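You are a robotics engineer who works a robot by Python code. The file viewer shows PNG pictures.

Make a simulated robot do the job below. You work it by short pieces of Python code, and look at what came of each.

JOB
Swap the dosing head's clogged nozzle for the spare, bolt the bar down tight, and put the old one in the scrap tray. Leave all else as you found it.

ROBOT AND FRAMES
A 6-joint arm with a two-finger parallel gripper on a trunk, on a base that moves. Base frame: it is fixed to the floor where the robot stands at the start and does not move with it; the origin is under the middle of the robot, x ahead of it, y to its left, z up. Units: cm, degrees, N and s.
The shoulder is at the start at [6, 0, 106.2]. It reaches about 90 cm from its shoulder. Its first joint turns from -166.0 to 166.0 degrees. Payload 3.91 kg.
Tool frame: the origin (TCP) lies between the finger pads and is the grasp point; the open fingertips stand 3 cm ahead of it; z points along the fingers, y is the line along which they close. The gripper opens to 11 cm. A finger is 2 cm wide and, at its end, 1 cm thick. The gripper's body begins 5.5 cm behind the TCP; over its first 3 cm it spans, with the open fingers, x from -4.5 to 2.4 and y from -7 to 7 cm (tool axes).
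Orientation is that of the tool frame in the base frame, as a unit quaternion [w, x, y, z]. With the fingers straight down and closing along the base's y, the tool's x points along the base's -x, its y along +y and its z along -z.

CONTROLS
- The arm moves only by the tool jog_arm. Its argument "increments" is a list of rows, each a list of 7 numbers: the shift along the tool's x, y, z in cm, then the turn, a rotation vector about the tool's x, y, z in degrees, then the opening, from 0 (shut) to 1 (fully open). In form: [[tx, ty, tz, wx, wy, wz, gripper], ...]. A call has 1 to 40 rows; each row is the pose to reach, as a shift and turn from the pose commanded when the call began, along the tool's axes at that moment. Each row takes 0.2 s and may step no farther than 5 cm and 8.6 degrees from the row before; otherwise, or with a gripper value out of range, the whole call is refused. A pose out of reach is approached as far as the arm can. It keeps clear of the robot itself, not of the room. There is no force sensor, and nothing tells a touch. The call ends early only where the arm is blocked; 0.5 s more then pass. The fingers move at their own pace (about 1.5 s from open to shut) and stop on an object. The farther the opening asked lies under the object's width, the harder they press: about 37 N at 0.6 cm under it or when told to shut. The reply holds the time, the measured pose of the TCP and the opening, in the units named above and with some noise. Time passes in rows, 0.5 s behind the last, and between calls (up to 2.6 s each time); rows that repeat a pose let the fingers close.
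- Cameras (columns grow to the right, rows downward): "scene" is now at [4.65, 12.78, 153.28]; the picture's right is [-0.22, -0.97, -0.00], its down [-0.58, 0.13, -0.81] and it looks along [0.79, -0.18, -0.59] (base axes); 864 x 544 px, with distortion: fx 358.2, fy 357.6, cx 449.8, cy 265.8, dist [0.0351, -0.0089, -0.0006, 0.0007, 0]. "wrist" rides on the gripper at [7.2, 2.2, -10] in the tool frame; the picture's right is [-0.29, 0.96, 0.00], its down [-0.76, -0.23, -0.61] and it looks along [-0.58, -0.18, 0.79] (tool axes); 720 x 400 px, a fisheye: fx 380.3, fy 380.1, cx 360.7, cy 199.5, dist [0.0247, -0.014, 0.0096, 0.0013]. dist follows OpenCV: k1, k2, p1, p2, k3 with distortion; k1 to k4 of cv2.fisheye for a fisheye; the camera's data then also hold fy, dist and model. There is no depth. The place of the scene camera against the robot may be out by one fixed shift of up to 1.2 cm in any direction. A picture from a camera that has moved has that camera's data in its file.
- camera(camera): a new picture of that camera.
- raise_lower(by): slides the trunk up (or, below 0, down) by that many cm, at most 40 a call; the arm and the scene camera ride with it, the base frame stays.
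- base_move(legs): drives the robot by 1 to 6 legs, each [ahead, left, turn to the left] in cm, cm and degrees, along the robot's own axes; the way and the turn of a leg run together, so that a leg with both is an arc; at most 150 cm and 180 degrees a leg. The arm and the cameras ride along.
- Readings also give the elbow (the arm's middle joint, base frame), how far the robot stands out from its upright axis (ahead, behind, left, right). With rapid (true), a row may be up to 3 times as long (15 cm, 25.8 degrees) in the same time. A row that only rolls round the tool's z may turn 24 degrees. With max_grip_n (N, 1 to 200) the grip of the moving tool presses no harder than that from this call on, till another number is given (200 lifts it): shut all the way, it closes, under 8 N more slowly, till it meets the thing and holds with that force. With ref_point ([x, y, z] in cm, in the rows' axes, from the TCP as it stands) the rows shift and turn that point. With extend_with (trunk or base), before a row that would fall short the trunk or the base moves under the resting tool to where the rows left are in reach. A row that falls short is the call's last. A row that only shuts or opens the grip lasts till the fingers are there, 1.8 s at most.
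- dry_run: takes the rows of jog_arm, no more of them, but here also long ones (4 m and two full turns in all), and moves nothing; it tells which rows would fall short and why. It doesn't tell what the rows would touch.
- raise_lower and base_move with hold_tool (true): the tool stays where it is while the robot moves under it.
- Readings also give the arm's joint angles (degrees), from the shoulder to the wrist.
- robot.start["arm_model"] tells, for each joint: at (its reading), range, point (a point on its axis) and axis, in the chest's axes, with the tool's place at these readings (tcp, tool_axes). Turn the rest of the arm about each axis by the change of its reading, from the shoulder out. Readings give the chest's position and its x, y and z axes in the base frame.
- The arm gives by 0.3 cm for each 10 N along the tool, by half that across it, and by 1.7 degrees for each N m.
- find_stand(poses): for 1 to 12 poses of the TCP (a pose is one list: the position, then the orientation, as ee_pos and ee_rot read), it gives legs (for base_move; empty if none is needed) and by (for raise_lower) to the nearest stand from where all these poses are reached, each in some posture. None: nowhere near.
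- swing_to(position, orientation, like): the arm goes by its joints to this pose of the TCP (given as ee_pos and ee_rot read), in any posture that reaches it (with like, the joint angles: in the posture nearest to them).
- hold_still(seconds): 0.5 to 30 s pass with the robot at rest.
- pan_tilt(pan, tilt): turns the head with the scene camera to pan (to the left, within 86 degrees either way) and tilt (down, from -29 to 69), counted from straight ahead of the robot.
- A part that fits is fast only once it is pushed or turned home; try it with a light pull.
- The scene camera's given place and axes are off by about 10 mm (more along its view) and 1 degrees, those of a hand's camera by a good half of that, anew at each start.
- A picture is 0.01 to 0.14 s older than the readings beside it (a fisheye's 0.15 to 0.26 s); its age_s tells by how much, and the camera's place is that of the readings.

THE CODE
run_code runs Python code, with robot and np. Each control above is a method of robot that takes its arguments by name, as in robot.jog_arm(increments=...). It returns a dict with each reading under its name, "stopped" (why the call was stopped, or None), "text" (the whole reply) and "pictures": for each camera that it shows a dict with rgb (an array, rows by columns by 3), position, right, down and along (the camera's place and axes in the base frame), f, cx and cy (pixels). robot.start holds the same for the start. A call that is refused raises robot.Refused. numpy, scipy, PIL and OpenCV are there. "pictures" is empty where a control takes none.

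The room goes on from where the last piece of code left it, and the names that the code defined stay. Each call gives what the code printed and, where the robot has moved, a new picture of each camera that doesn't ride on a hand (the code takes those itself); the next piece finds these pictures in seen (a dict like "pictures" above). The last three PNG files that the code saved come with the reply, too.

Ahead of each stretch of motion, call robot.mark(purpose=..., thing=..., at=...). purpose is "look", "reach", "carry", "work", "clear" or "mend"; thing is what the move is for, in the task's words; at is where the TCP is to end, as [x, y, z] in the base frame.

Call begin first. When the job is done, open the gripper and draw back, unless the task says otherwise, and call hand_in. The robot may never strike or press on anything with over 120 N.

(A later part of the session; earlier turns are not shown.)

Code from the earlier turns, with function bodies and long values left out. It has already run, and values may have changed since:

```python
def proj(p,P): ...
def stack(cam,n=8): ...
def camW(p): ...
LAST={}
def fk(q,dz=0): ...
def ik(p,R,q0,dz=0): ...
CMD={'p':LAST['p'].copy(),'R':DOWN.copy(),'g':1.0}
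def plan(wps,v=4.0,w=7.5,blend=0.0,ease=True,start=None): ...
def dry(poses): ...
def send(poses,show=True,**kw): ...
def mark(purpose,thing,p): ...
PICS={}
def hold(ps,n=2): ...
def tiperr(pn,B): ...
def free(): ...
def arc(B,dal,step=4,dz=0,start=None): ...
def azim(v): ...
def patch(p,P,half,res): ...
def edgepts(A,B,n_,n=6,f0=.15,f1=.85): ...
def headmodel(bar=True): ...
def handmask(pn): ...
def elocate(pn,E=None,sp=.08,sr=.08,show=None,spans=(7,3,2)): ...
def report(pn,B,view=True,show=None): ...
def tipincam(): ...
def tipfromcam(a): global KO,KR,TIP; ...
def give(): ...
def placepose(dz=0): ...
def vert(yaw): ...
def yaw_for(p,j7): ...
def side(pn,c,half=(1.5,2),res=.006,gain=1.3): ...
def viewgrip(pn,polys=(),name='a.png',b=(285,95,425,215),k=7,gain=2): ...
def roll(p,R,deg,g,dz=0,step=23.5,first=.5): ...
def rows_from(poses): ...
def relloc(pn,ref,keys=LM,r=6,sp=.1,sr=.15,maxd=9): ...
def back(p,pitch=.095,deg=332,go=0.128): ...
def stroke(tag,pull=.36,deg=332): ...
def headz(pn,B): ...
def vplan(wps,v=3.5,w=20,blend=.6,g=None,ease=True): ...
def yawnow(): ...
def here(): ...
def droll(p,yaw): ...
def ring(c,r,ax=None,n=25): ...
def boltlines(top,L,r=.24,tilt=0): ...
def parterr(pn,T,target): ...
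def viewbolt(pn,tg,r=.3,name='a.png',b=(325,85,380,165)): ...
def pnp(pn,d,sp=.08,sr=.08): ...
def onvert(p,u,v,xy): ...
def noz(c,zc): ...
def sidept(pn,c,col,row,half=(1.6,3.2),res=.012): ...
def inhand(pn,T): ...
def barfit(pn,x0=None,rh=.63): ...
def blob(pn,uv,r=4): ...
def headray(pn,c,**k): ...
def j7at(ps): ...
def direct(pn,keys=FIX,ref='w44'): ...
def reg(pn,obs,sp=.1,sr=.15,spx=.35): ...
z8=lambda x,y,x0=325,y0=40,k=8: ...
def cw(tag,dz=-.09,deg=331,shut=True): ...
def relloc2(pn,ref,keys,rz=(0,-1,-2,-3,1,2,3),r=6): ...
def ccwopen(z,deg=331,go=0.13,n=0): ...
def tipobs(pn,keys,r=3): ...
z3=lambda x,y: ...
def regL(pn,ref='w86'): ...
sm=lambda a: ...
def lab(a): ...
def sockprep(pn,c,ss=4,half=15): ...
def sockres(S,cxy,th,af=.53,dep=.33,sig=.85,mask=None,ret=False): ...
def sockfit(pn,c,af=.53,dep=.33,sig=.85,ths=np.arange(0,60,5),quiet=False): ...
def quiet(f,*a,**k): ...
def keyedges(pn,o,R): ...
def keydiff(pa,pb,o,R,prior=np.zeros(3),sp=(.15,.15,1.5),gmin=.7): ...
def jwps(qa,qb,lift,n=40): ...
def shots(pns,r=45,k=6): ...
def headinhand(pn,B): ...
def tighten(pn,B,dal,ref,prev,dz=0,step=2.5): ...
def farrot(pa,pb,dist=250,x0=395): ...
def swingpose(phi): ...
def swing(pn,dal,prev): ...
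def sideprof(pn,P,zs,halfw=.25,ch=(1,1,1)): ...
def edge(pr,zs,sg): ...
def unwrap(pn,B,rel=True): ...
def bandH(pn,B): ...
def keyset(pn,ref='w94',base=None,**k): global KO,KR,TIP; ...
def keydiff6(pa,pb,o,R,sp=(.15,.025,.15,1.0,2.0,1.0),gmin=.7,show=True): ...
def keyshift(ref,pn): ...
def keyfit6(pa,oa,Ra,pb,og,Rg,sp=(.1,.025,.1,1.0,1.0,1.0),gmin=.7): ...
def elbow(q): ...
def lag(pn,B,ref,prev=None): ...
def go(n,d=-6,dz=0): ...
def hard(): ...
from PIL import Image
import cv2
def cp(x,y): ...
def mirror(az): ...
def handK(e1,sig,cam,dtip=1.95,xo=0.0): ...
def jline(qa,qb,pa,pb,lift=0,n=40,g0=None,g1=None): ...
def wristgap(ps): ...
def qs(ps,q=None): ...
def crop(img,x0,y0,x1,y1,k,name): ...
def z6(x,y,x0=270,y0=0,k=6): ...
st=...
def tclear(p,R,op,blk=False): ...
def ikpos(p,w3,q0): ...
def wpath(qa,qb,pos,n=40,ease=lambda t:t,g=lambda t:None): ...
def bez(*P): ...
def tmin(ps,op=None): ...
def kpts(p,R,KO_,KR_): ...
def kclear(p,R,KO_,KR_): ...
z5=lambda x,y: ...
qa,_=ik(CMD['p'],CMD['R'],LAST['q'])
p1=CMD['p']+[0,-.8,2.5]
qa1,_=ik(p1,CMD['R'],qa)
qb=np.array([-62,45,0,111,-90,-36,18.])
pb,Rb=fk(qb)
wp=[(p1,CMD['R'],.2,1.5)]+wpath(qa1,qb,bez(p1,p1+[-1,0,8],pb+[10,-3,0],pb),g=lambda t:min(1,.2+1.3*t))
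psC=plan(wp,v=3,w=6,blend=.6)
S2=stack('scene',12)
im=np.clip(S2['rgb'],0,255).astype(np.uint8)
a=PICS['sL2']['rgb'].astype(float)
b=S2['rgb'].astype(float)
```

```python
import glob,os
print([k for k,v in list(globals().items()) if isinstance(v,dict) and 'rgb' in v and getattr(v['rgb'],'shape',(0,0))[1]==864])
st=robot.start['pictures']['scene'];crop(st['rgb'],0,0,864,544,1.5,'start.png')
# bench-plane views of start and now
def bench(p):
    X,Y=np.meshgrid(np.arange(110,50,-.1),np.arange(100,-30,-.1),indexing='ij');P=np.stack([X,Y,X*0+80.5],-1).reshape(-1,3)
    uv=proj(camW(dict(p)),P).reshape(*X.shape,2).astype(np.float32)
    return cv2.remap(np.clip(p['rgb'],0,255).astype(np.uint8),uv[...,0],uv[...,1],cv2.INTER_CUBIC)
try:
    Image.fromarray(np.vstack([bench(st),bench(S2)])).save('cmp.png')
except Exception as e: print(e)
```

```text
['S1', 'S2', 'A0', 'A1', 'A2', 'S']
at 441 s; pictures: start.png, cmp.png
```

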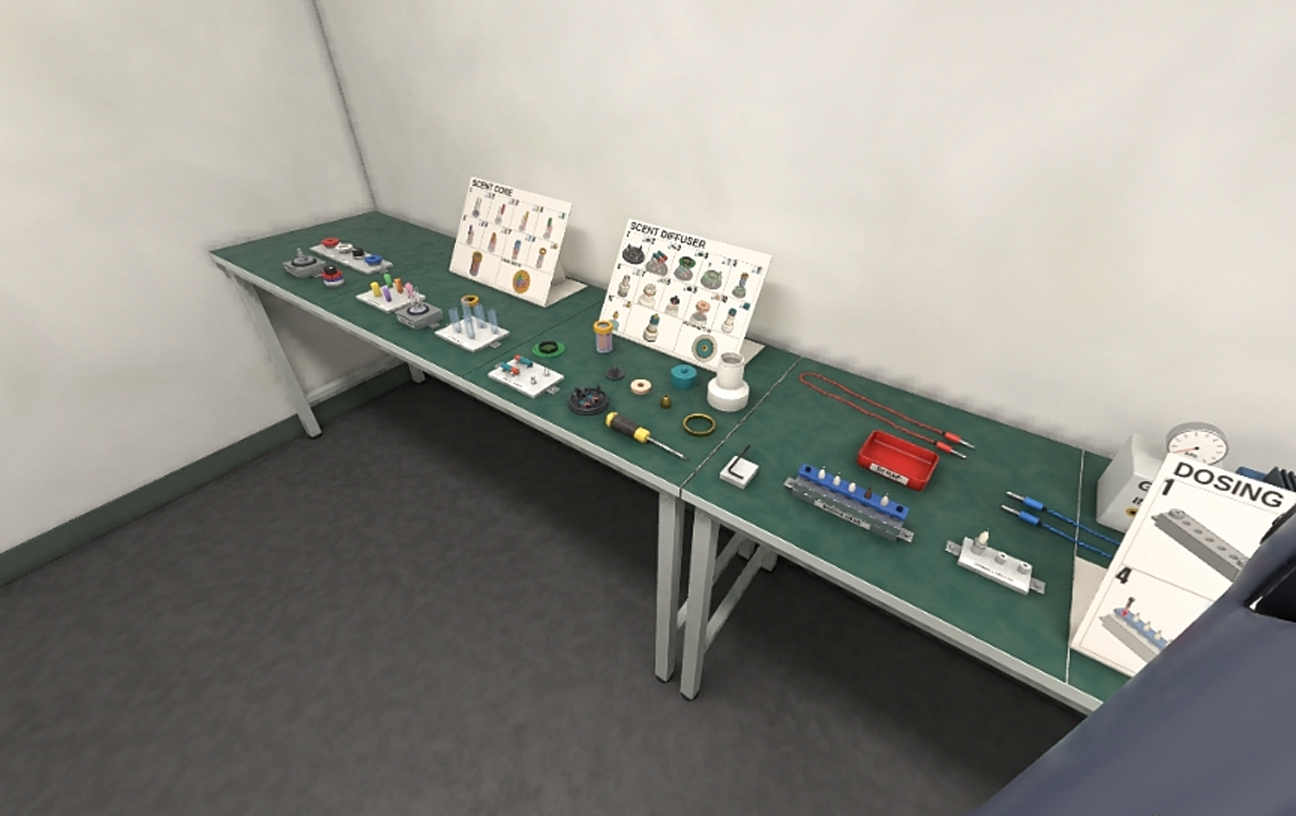

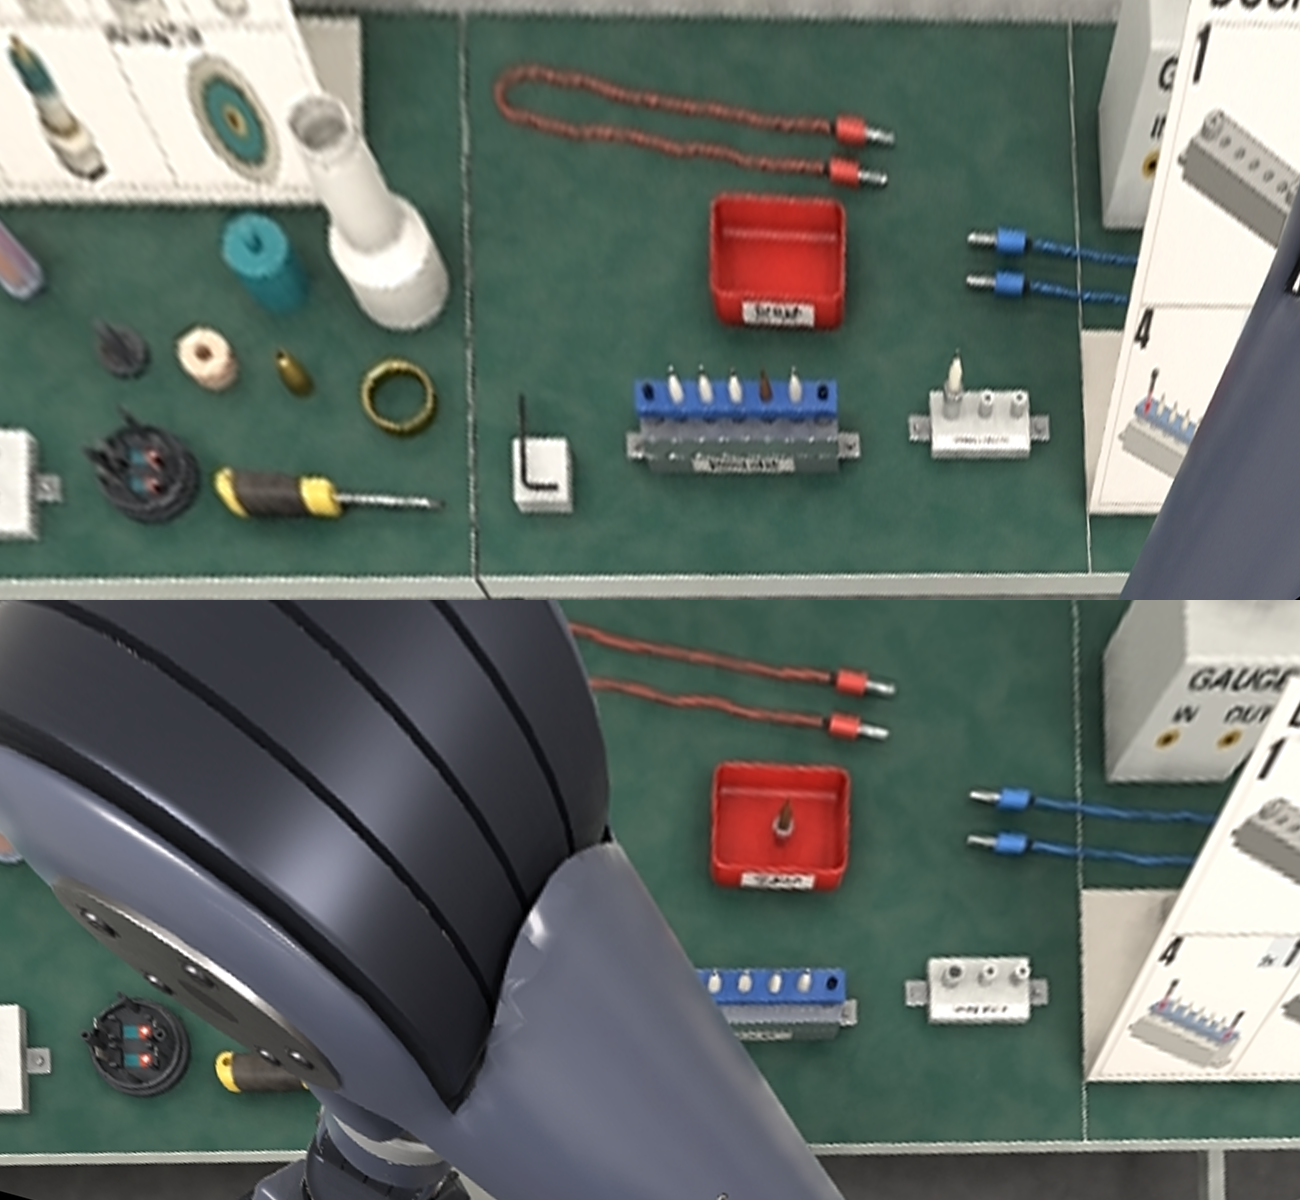

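Request:
hand_in()

```text
Handed in.
```

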